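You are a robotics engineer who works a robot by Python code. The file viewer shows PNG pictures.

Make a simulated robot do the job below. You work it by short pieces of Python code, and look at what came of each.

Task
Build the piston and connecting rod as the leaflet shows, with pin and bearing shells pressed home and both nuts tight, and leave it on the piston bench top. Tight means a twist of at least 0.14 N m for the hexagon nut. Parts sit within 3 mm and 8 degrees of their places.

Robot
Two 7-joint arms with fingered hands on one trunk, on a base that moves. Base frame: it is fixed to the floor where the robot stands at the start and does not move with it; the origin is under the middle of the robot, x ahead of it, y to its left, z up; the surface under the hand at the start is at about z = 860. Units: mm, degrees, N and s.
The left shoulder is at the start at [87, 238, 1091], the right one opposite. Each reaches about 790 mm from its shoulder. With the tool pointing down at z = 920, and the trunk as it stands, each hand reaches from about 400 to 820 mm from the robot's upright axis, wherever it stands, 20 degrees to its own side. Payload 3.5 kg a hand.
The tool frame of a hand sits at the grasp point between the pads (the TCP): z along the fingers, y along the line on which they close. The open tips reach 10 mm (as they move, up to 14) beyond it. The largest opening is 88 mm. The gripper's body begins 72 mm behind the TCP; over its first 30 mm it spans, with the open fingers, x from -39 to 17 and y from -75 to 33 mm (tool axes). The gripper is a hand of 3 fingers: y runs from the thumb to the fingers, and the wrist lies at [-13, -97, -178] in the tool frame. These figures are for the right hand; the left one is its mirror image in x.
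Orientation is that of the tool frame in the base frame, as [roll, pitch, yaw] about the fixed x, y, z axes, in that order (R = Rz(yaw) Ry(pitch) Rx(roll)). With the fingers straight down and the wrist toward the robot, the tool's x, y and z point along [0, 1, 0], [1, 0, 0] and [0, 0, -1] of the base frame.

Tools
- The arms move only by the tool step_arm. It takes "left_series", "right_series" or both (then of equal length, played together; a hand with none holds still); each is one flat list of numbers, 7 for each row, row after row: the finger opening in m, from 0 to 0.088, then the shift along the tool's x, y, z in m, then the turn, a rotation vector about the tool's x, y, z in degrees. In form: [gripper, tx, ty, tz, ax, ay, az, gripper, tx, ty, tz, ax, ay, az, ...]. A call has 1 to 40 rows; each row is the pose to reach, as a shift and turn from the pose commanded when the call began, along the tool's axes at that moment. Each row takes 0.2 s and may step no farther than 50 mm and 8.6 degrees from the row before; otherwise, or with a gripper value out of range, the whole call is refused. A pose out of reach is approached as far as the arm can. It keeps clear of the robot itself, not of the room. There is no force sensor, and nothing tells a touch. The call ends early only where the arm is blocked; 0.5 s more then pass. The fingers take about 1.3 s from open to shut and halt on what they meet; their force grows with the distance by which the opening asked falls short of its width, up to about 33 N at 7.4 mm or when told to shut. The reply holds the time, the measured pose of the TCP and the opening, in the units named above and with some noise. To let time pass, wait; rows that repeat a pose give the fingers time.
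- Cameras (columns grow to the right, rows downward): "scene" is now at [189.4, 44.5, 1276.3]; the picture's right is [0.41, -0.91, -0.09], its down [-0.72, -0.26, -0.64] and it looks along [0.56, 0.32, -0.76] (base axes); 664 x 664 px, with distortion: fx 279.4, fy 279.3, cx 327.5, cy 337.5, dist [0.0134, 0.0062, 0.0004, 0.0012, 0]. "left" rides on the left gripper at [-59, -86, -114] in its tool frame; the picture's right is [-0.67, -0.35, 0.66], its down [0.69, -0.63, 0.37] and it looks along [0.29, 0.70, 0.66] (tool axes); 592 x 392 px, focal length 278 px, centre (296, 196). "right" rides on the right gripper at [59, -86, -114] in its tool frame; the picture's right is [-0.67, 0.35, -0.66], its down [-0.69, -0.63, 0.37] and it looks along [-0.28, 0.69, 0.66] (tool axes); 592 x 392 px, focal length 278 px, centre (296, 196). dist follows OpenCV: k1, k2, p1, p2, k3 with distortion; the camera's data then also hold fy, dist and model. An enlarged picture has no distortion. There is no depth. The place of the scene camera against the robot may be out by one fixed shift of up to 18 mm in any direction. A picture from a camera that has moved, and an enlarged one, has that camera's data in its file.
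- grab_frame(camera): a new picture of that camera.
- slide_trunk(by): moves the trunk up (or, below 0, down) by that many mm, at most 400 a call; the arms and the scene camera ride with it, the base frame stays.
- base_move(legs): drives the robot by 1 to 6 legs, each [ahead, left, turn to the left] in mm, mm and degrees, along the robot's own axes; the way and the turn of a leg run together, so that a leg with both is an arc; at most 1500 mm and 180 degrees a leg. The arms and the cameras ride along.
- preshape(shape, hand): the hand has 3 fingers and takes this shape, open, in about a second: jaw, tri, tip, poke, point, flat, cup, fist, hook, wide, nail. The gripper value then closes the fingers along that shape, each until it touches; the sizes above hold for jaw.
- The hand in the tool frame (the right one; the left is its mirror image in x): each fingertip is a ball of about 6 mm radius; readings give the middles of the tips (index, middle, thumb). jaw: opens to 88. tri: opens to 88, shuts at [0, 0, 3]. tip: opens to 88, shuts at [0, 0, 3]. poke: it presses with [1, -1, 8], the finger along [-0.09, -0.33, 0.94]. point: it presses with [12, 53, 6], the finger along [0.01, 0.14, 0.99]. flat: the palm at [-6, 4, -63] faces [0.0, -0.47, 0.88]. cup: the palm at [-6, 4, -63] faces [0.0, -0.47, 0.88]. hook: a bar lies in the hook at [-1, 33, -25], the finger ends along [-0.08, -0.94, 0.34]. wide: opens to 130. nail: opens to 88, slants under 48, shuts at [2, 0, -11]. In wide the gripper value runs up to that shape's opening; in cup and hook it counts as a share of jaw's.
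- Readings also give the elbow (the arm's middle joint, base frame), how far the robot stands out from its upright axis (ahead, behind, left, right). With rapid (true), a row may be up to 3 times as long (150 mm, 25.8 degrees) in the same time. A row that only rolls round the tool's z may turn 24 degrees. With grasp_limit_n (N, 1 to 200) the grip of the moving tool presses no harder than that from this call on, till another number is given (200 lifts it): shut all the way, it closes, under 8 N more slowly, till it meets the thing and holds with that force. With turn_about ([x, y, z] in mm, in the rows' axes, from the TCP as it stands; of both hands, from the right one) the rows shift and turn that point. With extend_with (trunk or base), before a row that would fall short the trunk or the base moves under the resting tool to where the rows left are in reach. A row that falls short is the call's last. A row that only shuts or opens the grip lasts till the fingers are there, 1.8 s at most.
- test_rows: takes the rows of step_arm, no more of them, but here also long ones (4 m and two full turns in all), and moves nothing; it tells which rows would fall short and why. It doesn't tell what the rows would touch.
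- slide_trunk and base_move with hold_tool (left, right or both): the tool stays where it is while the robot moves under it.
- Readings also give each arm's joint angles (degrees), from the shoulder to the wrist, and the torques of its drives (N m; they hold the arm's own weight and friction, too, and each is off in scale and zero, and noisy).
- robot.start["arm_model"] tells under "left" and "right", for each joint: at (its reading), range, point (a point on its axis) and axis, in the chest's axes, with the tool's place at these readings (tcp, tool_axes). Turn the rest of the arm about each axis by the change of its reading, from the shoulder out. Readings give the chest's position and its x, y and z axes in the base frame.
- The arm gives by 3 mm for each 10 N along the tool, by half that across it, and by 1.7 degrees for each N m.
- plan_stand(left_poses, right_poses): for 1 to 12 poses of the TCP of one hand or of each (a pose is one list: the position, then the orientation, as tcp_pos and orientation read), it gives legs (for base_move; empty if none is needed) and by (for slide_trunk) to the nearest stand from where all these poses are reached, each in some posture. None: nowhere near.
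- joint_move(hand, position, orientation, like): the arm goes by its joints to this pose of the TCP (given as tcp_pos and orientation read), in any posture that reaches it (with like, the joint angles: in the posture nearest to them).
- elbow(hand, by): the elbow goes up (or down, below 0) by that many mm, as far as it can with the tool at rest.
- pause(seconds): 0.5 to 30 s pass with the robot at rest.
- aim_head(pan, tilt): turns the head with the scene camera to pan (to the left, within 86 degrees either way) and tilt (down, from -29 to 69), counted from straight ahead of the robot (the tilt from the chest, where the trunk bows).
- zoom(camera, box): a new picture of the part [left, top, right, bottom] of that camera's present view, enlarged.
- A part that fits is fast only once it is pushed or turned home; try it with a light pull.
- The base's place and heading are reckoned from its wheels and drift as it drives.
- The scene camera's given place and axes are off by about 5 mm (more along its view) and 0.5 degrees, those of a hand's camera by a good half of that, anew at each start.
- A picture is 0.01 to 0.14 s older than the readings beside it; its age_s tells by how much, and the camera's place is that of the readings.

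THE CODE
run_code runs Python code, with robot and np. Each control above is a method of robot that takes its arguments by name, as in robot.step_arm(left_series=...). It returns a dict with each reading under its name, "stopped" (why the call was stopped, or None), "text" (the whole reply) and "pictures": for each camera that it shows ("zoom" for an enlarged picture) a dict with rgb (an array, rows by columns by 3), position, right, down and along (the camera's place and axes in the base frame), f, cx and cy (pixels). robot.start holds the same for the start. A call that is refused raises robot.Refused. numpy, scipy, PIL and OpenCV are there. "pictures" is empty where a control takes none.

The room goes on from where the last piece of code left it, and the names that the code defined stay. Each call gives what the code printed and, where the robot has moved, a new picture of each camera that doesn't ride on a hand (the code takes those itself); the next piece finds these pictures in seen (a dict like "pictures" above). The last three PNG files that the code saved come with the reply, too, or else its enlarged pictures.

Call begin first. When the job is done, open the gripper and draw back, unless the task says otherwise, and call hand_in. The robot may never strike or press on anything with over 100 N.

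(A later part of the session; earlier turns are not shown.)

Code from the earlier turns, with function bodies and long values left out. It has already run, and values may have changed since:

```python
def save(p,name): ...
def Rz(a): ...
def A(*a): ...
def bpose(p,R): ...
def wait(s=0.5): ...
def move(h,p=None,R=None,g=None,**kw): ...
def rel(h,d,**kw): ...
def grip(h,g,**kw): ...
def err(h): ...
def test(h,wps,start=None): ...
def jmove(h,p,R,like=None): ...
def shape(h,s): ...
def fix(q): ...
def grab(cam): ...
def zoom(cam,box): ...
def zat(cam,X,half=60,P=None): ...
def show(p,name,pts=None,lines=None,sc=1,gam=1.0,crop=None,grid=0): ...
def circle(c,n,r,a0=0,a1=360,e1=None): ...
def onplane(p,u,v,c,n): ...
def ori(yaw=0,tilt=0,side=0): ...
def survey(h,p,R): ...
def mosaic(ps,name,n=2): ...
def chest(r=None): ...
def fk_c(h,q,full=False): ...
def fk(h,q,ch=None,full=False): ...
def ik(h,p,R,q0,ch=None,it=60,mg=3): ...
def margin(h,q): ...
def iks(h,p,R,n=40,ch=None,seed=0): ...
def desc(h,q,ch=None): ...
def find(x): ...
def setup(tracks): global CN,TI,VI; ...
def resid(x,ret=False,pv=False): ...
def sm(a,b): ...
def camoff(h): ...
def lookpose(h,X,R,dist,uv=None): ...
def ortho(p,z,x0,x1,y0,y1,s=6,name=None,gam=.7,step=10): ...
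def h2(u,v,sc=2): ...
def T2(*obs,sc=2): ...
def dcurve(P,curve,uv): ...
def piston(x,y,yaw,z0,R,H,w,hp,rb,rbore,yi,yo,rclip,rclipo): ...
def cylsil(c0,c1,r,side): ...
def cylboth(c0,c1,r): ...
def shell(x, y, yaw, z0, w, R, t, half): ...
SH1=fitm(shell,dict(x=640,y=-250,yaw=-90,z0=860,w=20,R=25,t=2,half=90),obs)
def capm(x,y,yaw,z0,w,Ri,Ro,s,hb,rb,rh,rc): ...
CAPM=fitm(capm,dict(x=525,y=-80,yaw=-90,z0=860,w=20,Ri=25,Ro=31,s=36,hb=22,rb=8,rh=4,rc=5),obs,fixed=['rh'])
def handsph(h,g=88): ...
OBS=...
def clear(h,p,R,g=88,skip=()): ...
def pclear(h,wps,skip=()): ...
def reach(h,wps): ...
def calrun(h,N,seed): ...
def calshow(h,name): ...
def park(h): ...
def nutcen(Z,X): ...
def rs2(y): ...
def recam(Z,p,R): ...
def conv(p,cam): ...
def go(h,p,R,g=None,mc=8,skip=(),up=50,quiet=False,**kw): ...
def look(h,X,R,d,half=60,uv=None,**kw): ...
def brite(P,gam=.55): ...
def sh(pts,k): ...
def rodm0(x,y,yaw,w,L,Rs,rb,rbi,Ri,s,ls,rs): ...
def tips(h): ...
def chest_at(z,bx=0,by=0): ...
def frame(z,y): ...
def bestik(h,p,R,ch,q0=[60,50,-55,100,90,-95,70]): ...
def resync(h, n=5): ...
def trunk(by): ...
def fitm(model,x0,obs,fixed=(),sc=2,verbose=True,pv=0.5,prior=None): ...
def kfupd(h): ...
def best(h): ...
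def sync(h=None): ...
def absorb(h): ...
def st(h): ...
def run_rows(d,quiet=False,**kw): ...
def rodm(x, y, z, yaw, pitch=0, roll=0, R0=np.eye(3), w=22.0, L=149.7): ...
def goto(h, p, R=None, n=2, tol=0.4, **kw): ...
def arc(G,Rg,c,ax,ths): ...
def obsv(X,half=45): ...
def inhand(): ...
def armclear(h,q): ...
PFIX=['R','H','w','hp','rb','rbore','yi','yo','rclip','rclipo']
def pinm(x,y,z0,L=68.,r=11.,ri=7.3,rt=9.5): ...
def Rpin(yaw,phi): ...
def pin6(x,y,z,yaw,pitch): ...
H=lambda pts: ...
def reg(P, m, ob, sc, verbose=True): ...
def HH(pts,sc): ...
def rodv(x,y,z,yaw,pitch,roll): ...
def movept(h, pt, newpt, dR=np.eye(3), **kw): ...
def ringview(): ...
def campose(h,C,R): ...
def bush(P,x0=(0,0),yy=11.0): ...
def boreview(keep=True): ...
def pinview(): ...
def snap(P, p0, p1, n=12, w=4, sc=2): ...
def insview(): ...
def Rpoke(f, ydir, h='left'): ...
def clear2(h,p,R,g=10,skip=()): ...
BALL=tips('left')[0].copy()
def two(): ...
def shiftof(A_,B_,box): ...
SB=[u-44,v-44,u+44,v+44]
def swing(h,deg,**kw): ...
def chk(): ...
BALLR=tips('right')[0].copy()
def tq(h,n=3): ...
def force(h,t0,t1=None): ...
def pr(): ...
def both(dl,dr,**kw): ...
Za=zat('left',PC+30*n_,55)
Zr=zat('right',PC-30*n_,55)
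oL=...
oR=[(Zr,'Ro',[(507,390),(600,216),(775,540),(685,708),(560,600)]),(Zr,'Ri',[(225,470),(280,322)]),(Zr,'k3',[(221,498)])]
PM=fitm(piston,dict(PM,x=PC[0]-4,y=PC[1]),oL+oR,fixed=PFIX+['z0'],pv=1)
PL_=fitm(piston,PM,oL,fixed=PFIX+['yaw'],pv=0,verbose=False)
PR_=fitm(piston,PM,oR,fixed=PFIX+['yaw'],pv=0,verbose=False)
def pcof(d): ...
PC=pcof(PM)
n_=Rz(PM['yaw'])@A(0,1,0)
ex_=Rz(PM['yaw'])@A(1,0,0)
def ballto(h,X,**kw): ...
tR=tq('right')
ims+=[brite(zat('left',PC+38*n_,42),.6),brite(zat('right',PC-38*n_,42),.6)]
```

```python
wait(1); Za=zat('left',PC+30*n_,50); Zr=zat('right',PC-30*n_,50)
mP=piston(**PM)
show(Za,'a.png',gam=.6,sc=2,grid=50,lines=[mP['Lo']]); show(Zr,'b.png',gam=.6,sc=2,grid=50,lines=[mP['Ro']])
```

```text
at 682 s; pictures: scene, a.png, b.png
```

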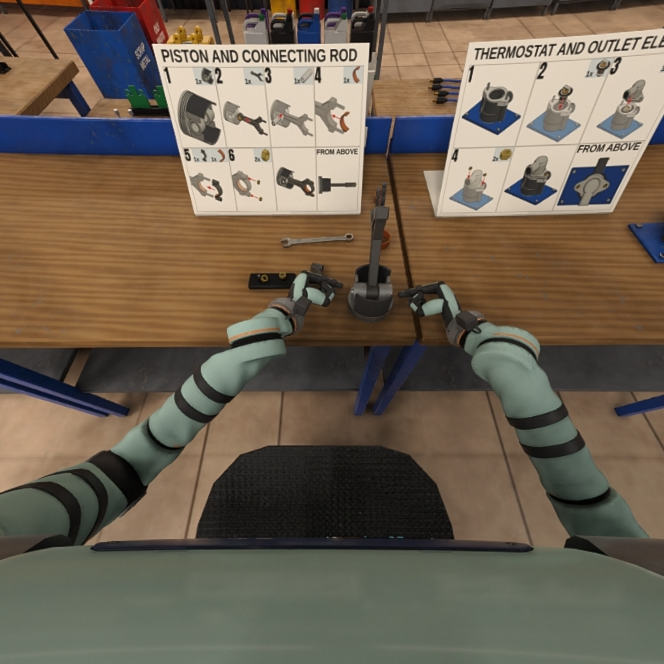

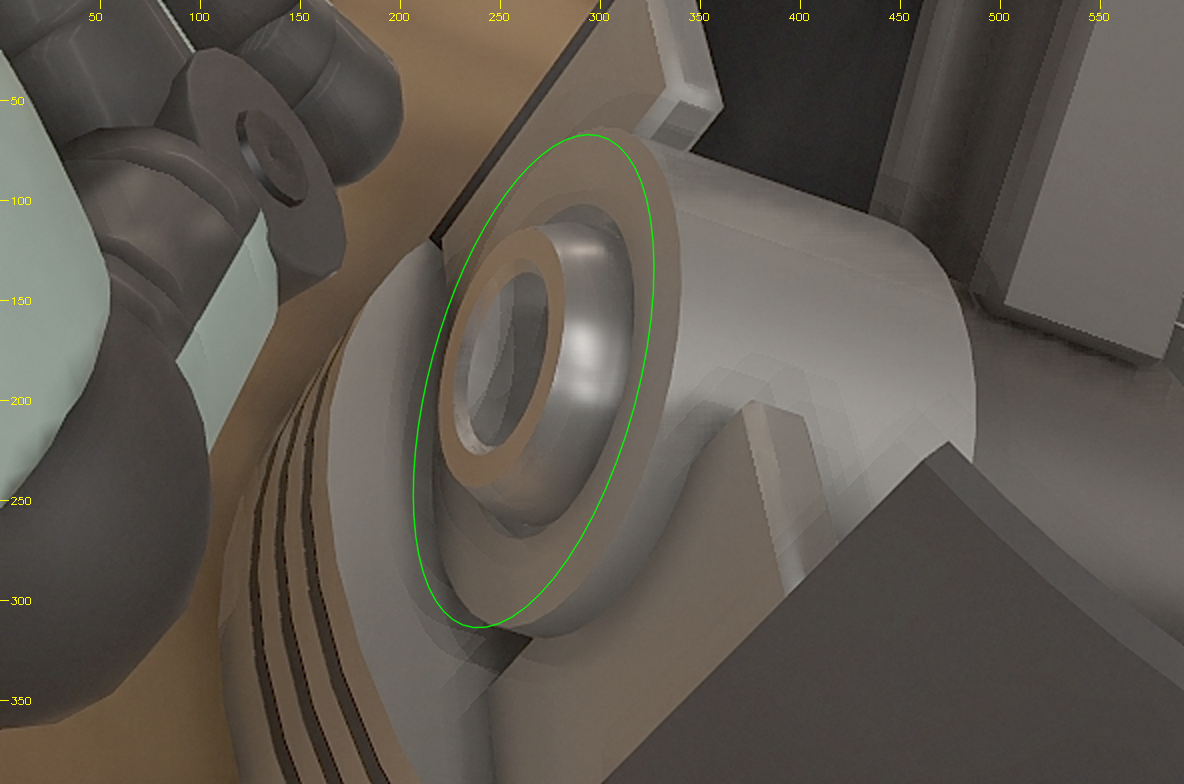

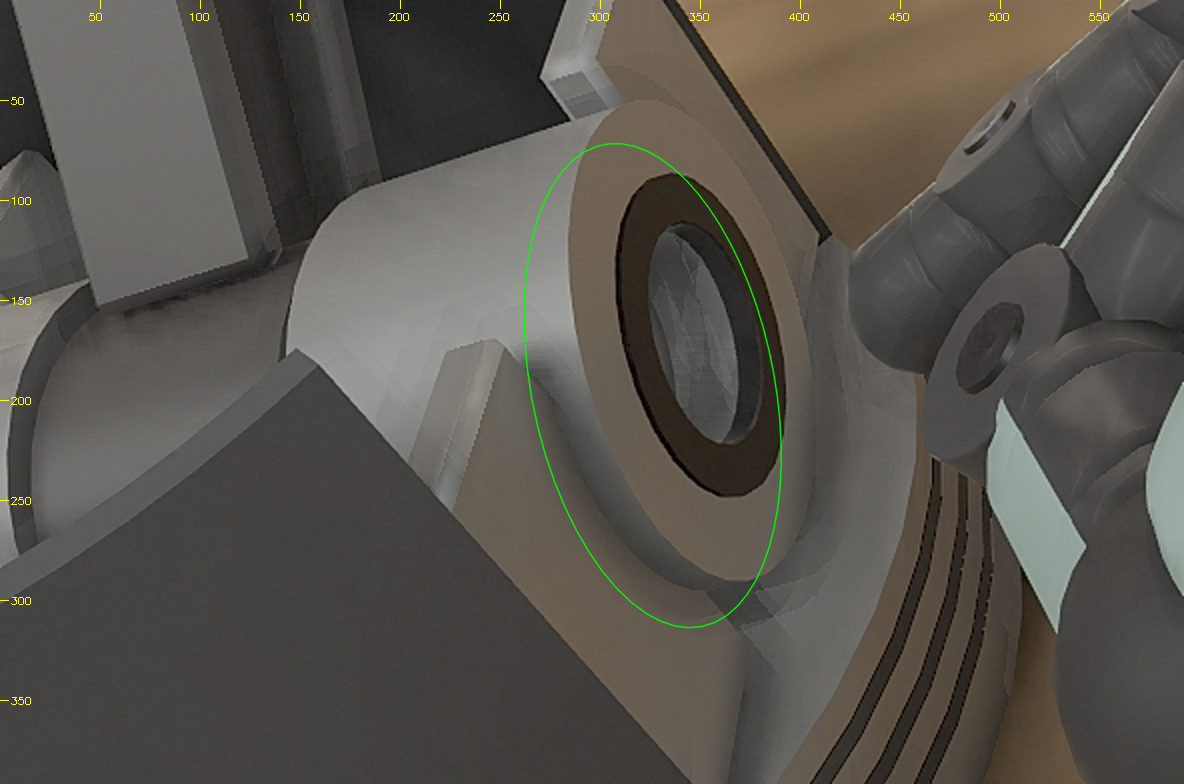

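```python
import inspect
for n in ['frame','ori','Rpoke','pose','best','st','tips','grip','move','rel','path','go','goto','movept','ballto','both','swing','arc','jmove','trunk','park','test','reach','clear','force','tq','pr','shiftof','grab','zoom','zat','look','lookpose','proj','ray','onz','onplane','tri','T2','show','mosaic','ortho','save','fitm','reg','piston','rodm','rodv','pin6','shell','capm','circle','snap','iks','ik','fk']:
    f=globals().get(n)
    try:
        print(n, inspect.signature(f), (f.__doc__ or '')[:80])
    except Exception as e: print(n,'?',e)
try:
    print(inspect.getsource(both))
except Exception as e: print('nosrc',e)
print(PM,PC,n_,ex_,SB)
print(OBS)
print(st())
print(SH1,CAPM)
```

```text
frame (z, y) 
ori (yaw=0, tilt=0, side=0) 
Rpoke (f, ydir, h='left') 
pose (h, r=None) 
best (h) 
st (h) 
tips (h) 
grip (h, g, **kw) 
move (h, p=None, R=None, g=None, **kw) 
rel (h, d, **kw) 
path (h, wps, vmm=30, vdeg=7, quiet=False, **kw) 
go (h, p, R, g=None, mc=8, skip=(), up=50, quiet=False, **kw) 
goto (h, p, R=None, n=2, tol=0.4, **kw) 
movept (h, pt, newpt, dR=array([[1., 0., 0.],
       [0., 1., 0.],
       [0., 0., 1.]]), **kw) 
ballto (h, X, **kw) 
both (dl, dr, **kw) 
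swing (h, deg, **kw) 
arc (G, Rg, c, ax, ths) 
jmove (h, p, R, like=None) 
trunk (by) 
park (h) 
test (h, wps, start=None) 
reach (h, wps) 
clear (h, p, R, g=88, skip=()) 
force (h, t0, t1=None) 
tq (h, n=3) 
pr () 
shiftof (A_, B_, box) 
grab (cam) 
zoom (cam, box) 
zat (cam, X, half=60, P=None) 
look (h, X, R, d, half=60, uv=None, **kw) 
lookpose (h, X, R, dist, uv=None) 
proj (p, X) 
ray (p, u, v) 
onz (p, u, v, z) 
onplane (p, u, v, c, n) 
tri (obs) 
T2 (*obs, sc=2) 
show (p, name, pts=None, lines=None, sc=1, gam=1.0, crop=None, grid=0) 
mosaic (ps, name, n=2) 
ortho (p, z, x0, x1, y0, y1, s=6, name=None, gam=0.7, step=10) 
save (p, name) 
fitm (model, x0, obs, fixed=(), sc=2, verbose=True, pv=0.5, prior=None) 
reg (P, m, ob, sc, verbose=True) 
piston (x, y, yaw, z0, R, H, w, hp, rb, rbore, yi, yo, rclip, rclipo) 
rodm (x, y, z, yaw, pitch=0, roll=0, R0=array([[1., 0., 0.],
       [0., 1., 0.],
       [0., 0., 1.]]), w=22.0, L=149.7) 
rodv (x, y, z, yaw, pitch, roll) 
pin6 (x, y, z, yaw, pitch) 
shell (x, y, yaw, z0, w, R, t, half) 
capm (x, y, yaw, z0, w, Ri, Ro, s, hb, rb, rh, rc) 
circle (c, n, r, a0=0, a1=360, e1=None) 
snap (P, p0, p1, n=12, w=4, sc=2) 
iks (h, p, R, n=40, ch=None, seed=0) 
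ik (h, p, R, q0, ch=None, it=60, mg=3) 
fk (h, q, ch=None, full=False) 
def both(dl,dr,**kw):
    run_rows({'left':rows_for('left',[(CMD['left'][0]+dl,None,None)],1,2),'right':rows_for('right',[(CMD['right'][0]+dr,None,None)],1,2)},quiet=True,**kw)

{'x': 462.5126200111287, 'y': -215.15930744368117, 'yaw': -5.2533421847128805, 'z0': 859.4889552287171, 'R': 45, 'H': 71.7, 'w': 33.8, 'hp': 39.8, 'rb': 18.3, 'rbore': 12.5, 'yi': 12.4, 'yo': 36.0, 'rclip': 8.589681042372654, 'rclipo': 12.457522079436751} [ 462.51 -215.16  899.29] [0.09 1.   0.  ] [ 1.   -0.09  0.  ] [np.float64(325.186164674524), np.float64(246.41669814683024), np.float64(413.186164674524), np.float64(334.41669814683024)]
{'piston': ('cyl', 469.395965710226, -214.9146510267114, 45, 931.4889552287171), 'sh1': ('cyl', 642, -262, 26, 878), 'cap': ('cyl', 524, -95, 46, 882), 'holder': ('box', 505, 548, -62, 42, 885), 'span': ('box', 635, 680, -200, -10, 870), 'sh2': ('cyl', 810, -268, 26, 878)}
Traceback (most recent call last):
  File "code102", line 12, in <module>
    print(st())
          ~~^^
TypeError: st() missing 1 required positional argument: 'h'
at 682 s; pictures: none, as the robot has not moved
```

```python
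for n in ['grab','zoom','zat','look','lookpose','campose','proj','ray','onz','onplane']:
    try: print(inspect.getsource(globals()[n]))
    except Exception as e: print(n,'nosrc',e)
st('left');st('right'); print(tips('left'),tips('right'))
show(Za,'a.png',sc=2,gam=.7); show(Zr,'b.png',sc=2,gam=.7); save(grab('scene'),'c.png')
```

```text
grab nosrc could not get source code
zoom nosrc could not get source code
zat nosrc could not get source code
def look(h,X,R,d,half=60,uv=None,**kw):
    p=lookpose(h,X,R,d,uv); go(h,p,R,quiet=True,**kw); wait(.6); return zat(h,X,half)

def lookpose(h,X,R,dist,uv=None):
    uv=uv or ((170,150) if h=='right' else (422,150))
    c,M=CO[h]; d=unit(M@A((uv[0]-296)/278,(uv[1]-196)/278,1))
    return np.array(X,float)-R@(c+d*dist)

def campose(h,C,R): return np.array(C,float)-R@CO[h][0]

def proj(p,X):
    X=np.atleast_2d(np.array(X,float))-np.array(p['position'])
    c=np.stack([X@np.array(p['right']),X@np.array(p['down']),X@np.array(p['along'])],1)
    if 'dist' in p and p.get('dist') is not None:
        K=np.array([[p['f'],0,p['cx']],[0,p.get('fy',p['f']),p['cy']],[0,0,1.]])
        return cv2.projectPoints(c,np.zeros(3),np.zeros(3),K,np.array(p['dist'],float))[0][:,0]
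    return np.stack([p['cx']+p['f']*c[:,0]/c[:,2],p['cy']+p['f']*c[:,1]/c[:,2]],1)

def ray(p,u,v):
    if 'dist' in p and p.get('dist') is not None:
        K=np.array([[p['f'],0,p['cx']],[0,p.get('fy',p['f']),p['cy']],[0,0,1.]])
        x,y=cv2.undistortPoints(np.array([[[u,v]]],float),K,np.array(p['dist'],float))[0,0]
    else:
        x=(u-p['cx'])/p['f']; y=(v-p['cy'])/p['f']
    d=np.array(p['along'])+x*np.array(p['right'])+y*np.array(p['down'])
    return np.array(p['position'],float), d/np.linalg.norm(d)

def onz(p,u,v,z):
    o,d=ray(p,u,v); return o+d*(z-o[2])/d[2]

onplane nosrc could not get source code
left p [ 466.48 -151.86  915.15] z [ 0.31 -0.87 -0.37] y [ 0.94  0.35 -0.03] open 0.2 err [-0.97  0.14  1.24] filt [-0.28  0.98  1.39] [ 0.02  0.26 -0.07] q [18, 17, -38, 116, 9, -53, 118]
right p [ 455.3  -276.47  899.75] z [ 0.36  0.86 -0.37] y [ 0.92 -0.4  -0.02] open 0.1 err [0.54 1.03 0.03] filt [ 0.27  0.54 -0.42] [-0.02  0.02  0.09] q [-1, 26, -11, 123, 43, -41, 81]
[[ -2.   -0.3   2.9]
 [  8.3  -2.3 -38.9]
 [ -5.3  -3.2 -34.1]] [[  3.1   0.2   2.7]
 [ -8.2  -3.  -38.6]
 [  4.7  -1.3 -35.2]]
at 682 s; pictures: a.png, b.png, c.png
```

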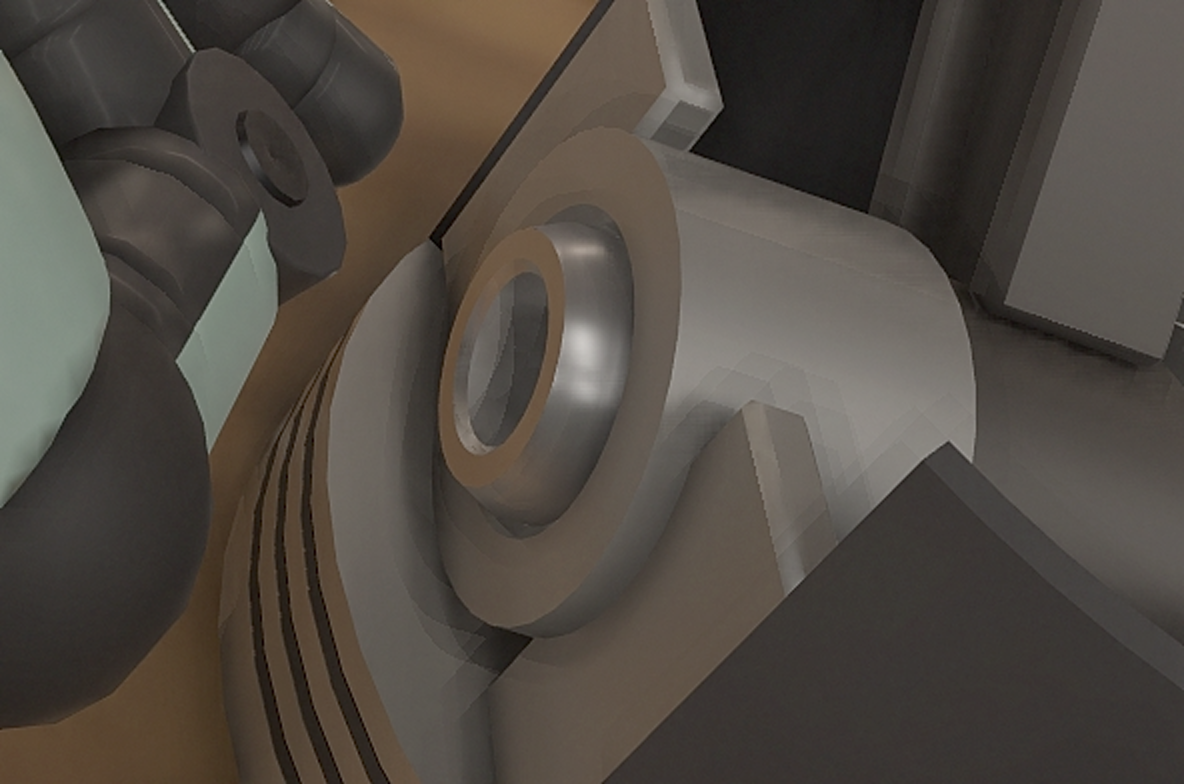

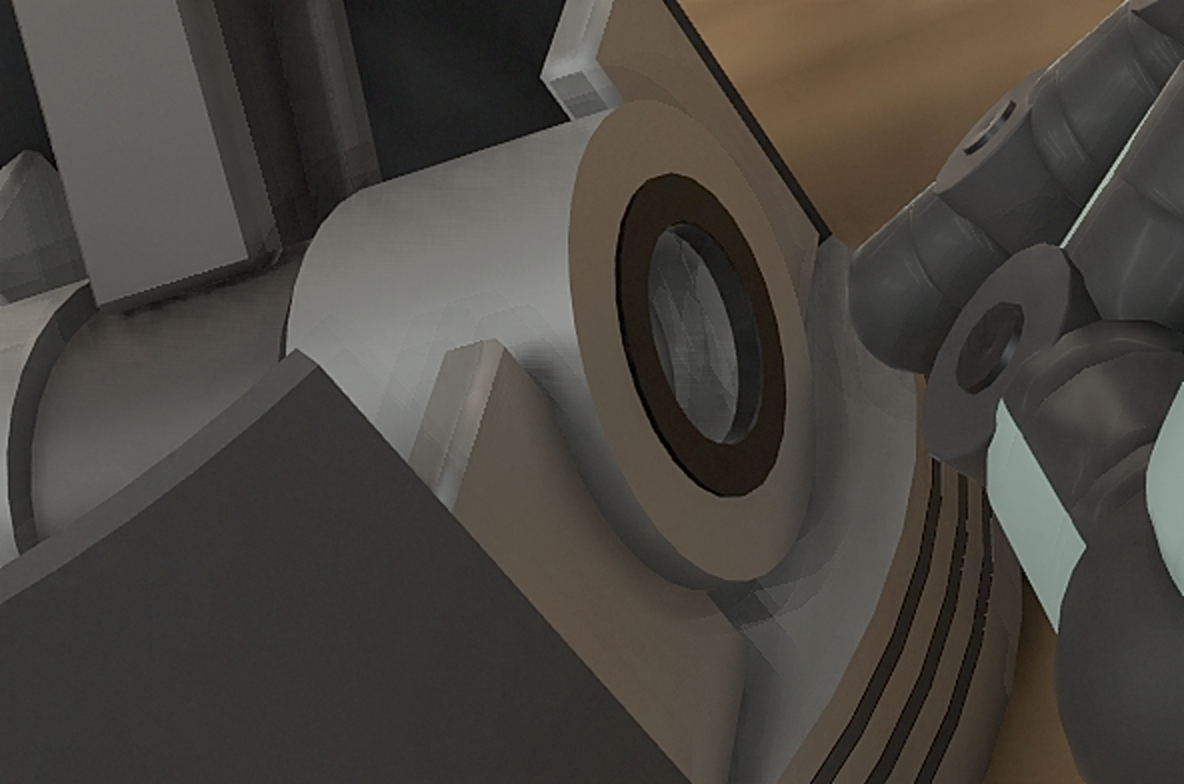

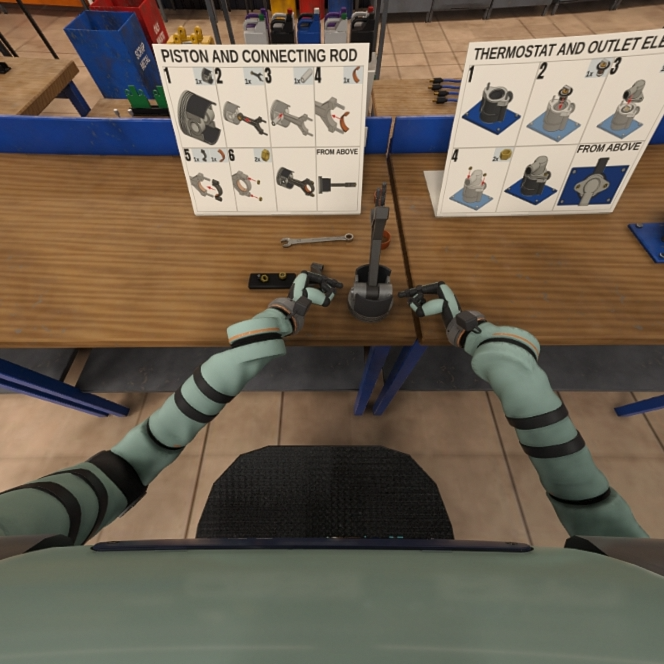

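```python
obL=[('Lo',[(681,290),(610,128),(436,500),(490,624),(660,165),(640,500)]),('Li',[(975,400),(935,255)]),('k0',[(922,463)])]
obR=[('Ro',[(569,250),(645,100),(810,400),(745,581),(600,420),(600,125)]),('Ri',[(287,330),(325,220)]),('k3',[(319,366)])]
PM2=fitm(piston,PM,[(Za,n,p) for n,p in obL]+[(Zr,n,p) for n,p in obR],fixed=PFIX+['z0'],sc=2,pv=1.0)
m2=piston(**PM2)
ZaR=reg(Za,m2,obL,2); ZrR=reg(Zr,m2,obR,2)
show(ZaR,'a.png',lines=[m2[k] for k in ['Lo','Li','Lob','top']],sc=2,gam=.7); show(ZrR,'b.png',lines=[m2[k] for k in ['Ro','Ri','clip','clipo','top']],sc=2,gam=.7)
for h in ['left','right']:
    p,R=best(h); print(h,p+R@tips(h)[0])
print(BALL,BALLR)
```

```text
x=463.62(0.75), y=-217.76(0.79), yaw=-3.33(0.25)
rms [('Lo', 0.2), ('Li', 0.19), ('k0', 0.15), ('Ro', 0.13), ('Ri', 0.06), ('k3', 0.03)] views [[-0.2, -0.9, -0.8], [0.2, 0.9, -1.1]]
reg left [-0.27 -0.79 -0.73] 0.19
reg right [ 0.08  0.76 -1.03] 0.11
left [ 467.41 -155.18  915.94]
right [ 456.98 -273.21  901.63]
[-1.4  0.7  2.4] [1.4 0.5 3.1]
at 682 s; pictures: a.png, b.png
```

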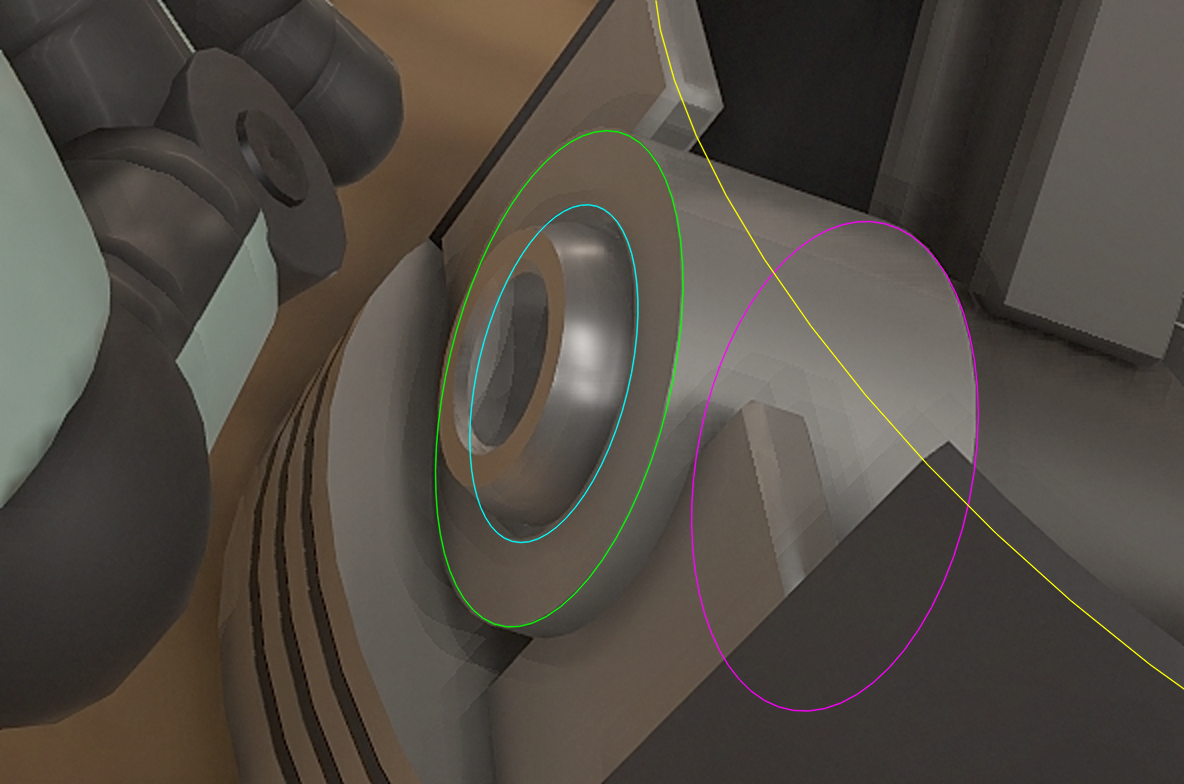

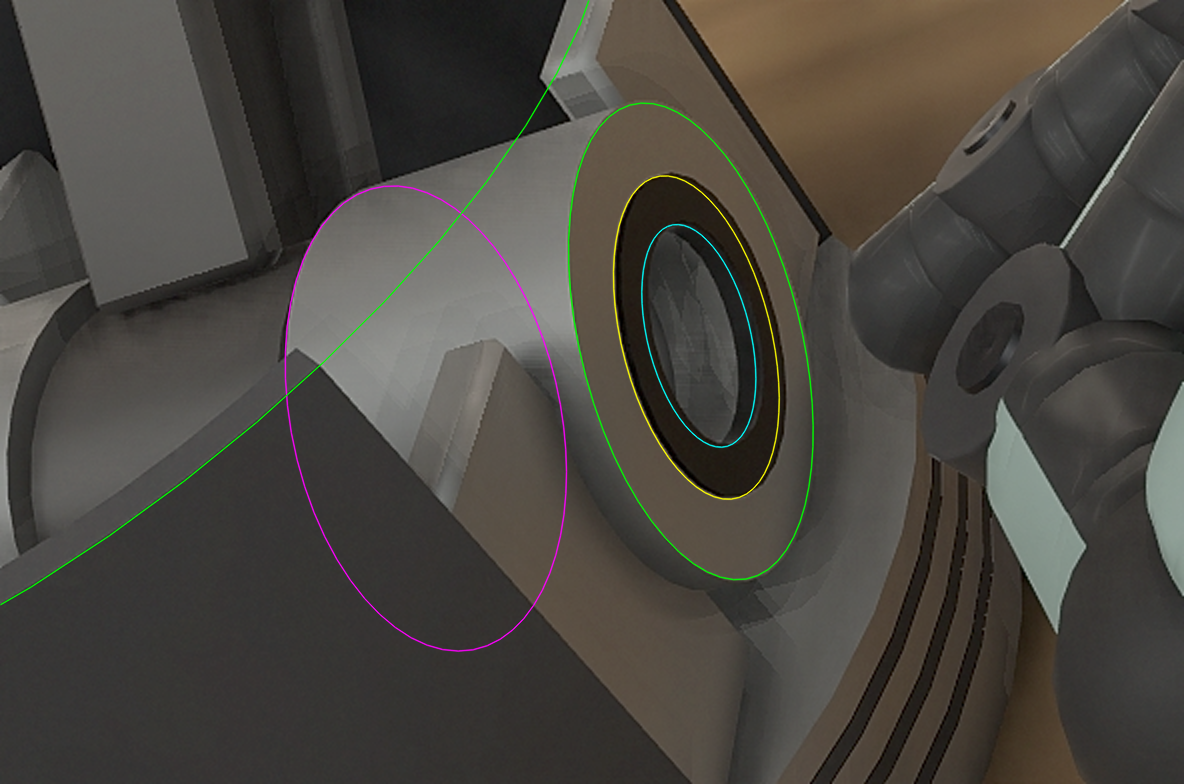

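```python
PM=PM2; mP=m2; PC=A(PM['x'],PM['y'],PM['z0']+PM['hp']); n_=Rz(PM['yaw'])@A(0,1,0); ex_=Rz(PM['yaw'])@A(1,0,0); up=A(0,0,1)
OBS['piston']=('cyl',PM['x'],PM['y'],45,931.5)
offL=ZaR['position']-Za['position']; offR=ZrR['position']-Zr['position']
def ball(h,n=1):
    p,R=best(h); return p+R@(BALL if h=='left' else BALLR)+(offL if h=='left' else offR)
def loc(X): d=X-PC; return A(d@ex_,d@n_,d[2])
def b2(h,l):
    X=PC+l[0]*ex_+l[1]*n_+l[2]*up
    rel(h,X-ball(h),quiet=True); wait(.5); e=X-ball(h)
    if np.linalg.norm(e)>.5: rel(h,e,quiet=True); wait(.5)
    print(h,loc(ball(h)))
b2('left',(0,56,-4)); b2('right',(0,-52,-11))
b2('left',(0,50,-4)); b2('right',(0,-45,-11))
tL=tq('left'); tR=tq('right'); Z1=zoom('scene',SB)
Za=zat('left',PC+36*n_,30); Zr=zat('right',PC-36*n_,30); mosaic([Za,Zr],'a.png'); save(Z1,'b.png')
```

```text
left [ 0.65 55.71 -3.43]
right [ -0.41 -51.56 -11.14]
left [-0.17 50.07 -4.26]
right [ -0.05 -44.78 -10.98]
at 691 s; pictures: scene, a.png, b.png
```

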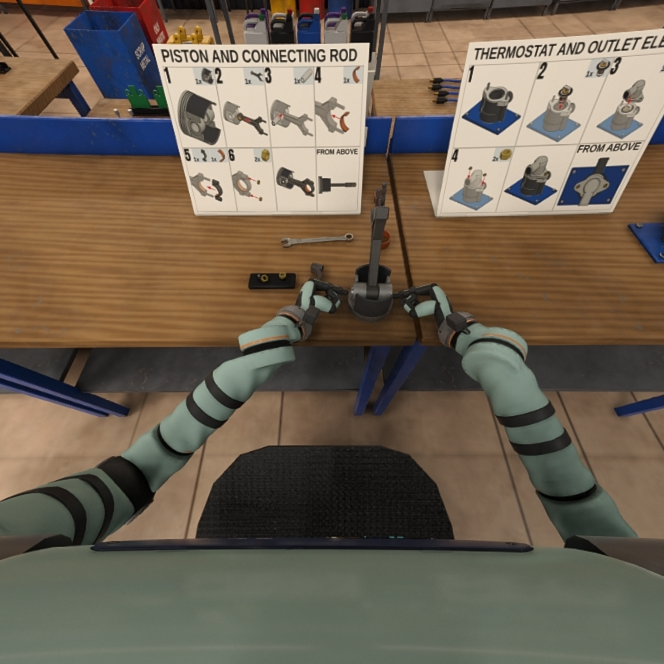

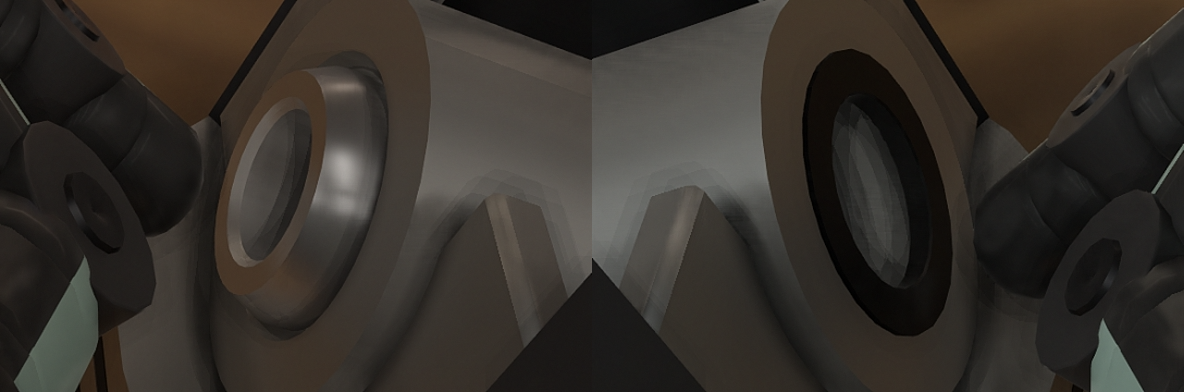

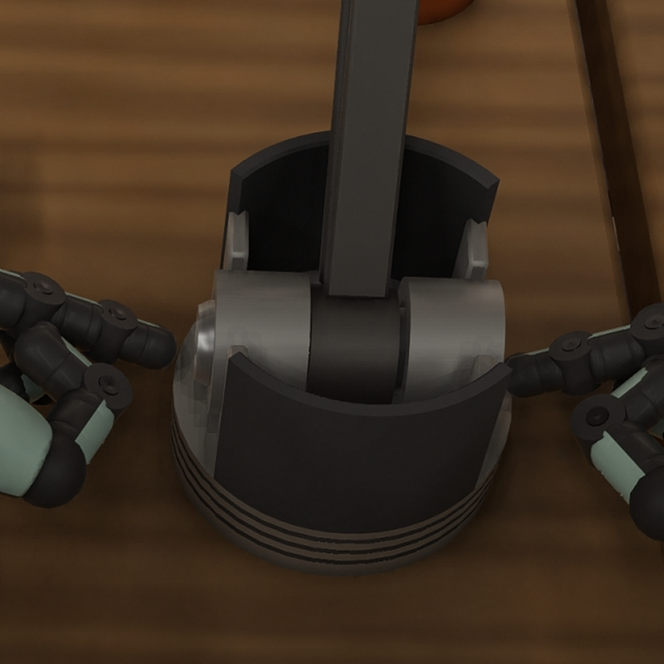

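```python
both(-3*n_,2.5*n_); wait(.5); pr()
for dl,dr in [(2,.5),(2,.5),(2,0),(2,0),(2,0),(1,1)]:
    both(-dl*n_,dr*n_); wait(.5); pr(); print('   ',loc(ball('left')),loc(ball('right')))
Za=zat('left',PC+36*n_,30); Zr=zat('right',PC-36*n_,30); mosaic([Za,Zr],'a.png'); save(zoom('scene',SB),'b.png')
```

```text
L [-1.12  0.81  0.33] [-2.  -0.3  2.9] R [ 1.1   0.67 -0.61] [3.1 0.2 2.7] (0, 0, 0.99)
L [ 0.3  -0.91  0.25] [-2.  -0.3  2.9] R [ 0.02 -0.11 -0.24] [3.1 0.2 2.7] (1, 0, 0.97)
    [-0.51 45.04 -4.89] [ -0.29 -42.49 -11.07]
L [ 1.12 -1.58  0.13] [-2.  -0.3  2.9] R [ 0.3   0.73 -0.31] [3.1 0.2 2.7] (4, 0, 0.96)
    [ 0.06 43.22 -4.07] [ -0.38 -42.02 -11.37]
L [-0.74 -1.49  0.37] [-2.5 -0.3  2.8] R [ 0.22  1.27 -0.46] [ 2.  -0.9  2.7] (6, 0, 0.95)
    [-0.04 41.71 -4.18] [ -0.38 -42.02 -11.37]
L [ 1.56 -3.77 -0.17] [-1.  -0.1  2.9] R [-0.32  2.2   1.4 ] [ 2.3 -1.   2.7] (8, 1, 0.94)
    [ 0.18 39.94 -4.29] [ -0.37 -42.12 -11.64]
L [-0.04 -3.52  0.42] [-1.4  1.   1.9] R [1.38 3.66 1.42] [ 2.3 -1.   2.7] (9, 1, 0.92)
    [-0.01 38.02 -4.43] [ -0.37 -42.12 -11.64]
L [ 2.52 -4.31 -0.4 ] [-0.2  3.   3.9] R [1.43 2.83 0.41] [1.6 1.3 2.4] (7, -1, 0.85)
    [-0.13 37.23 -4.21] [ -1.07 -41.59 -11.22]
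at 700 s; pictures: scene, a.png, b.png
```

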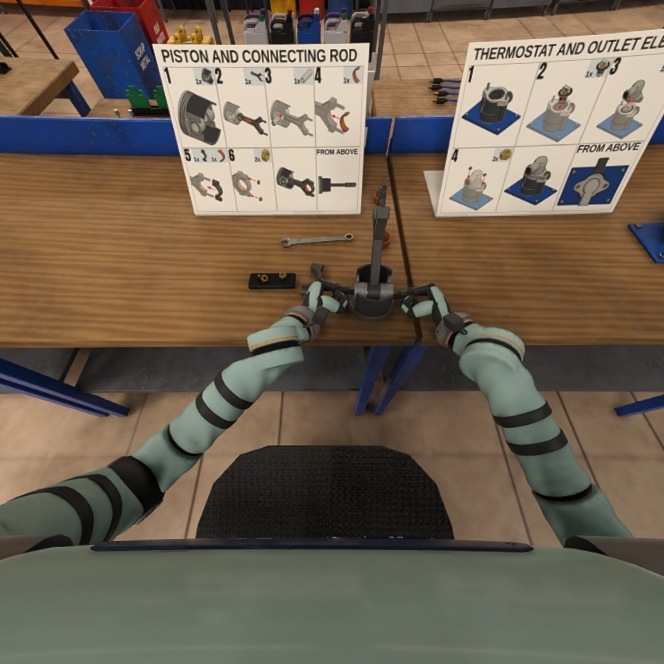

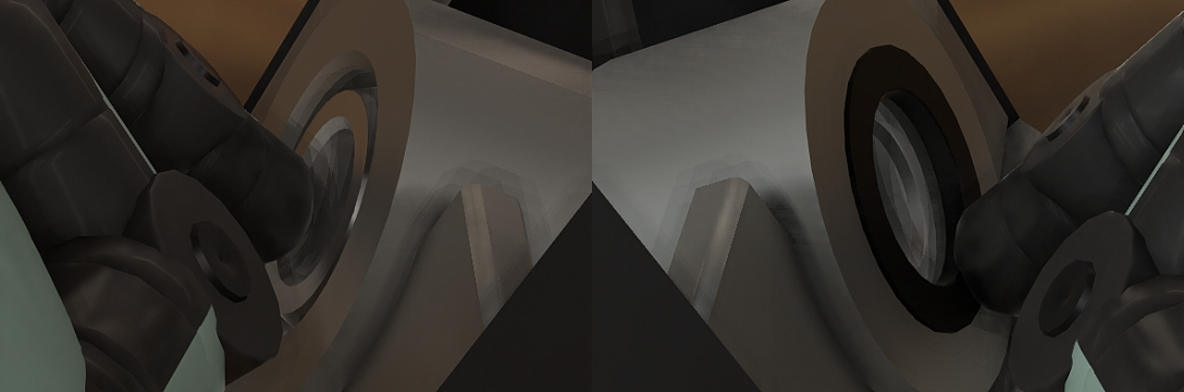

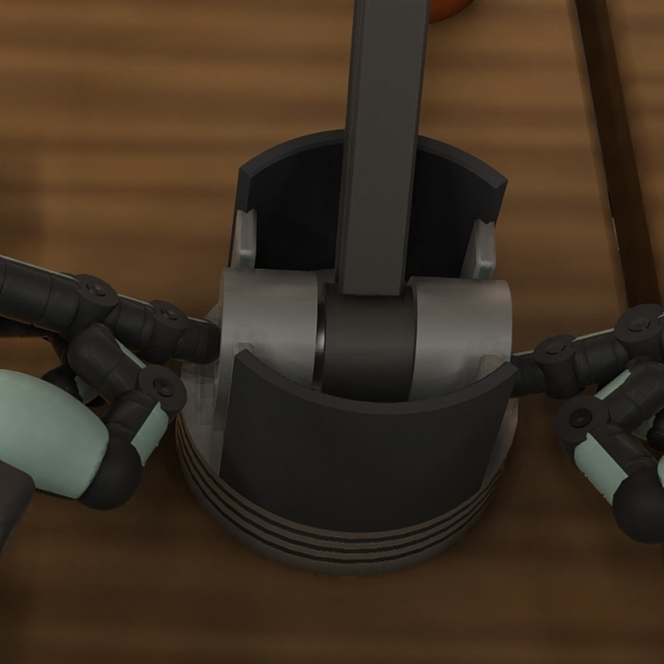

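```python
ims=[]
for i in range(6):
    both(-1.2*n_,1.0*n_); wait(.5); pr()
    ims.append(zat('left',PC+36*n_,22))
mosaic(ims,'a.png'); save(zoom('scene',SB),'b.png')
```

```text
L [-1.03 -2.5  -0.71] [-0.4  3.   3.2] R [ 2.23  4.3  -1.12] [0.9 3.4 2.4] (6, -5, 0.78)
L [-1.35 -4.45 -0.57] [-0.4  3.   3.2] R [ 2.74  5.35 -1.3 ] [0.9 3.4 2.4] (6, -5, 0.78)
L [-2.01 -7.7  -0.74] [-1.2  4.3  3.1] R [ 1.79  7.74 -2.23] [1.3 3.6 2.7] (6, -5, 0.74)
L [ -1.96 -10.87  -1.54] [-0.9  2.7  2.8] R [ 2.98 10.86 -2.79] [1.3 3.6 2.7] (6, -5, 0.73)
L [ -3.44 -12.29  -1.51] [-1.3  4.   3.1] R [ 3.16 12.65 -2.67] [1.3 3.6 2.7] (6, -5, 0.7)
L [ -1.7  -15.49  -1.46] [-0.7  2.5  3.5] R [ 3.92 16.37 -2.67] [0.7 3.8 2.7] (7, -8, 0.72)
at 709 s; pictures: scene, a.png, b.png
```

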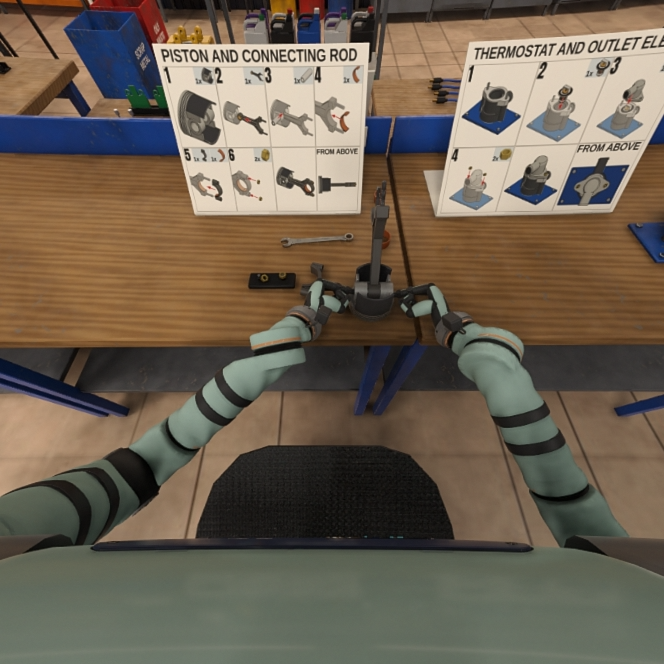

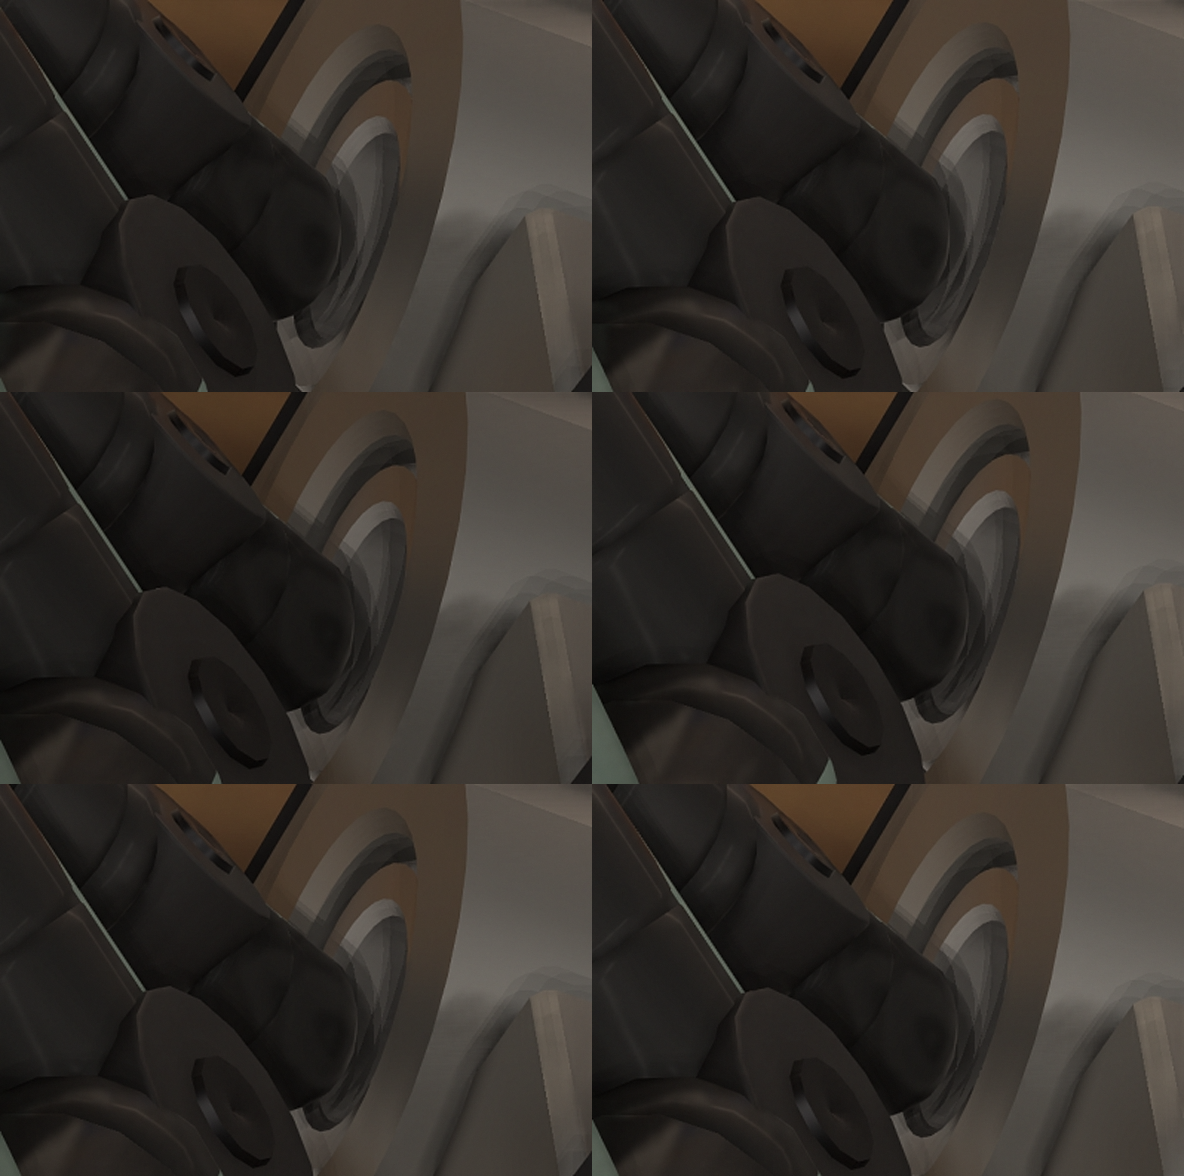

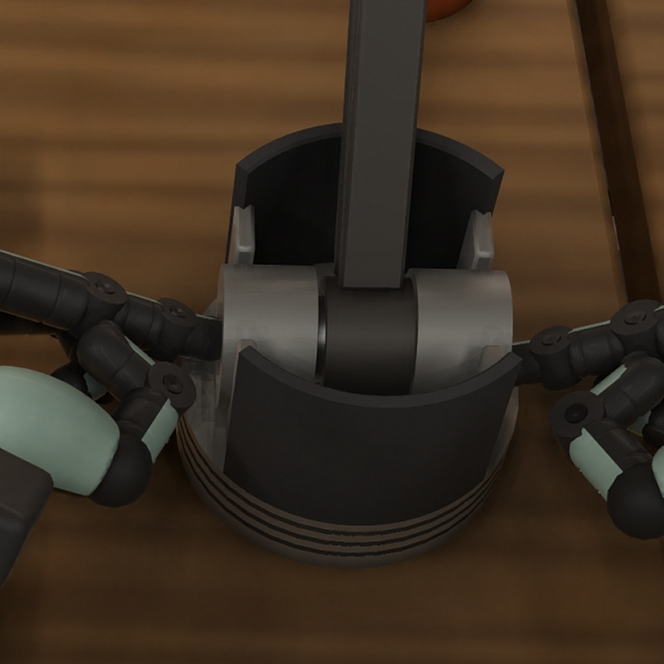

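```python
ims=[]
for i in range(6):
    both(-1.3*n_-.35*ex_,1.3*n_-.35*ex_); wait(.5); pr()
    ims.append(zat('left',PC+36*n_,22))
    if -force('left',tL)[1]>36: break
mosaic(ims,'a.png'); save(zoom('scene',SB),'b.png')
```

```text
L [ -2.53 -18.06  -1.11] [-2.1  4.   2.8] R [ 2.89 19.21 -2.81] [0.  3.2 2.6] (7, -8, 0.7)
L [ -4.15 -19.89  -1.23] [-2.1  4.   2.8] R [ 0.55 21.13 -3.05] [0.8 3.8 3.7] (8, -7, 0.7)
L [ -3.35 -23.91  -1.31] [-2.1  4.   2.8] R [ 1.78 24.49 -2.75] [1.  3.6 3. ] (7, -7, 0.69)
L [ -2.97 -27.66  -1.96] [-1.2  3.9  3.8] R [-0.64 26.53 -2.65] [1.4 4.2 2.8] (8, -6, 0.67)
L [ -3.95 -31.83  -2.63] [-0.9  4.2  5. ] R [-0.34 30.4  -3.15] [0.4 3.6 4.4] (9, -5, 0.65)
L [ -6.7  -33.44  -2.14] [-1.6  4.   4.3] R [-0.94 34.88 -1.6 ] [0.4 3.6 4.4] (7, -5, 0.66)
at 717 s; pictures: scene, a.png, b.png
```

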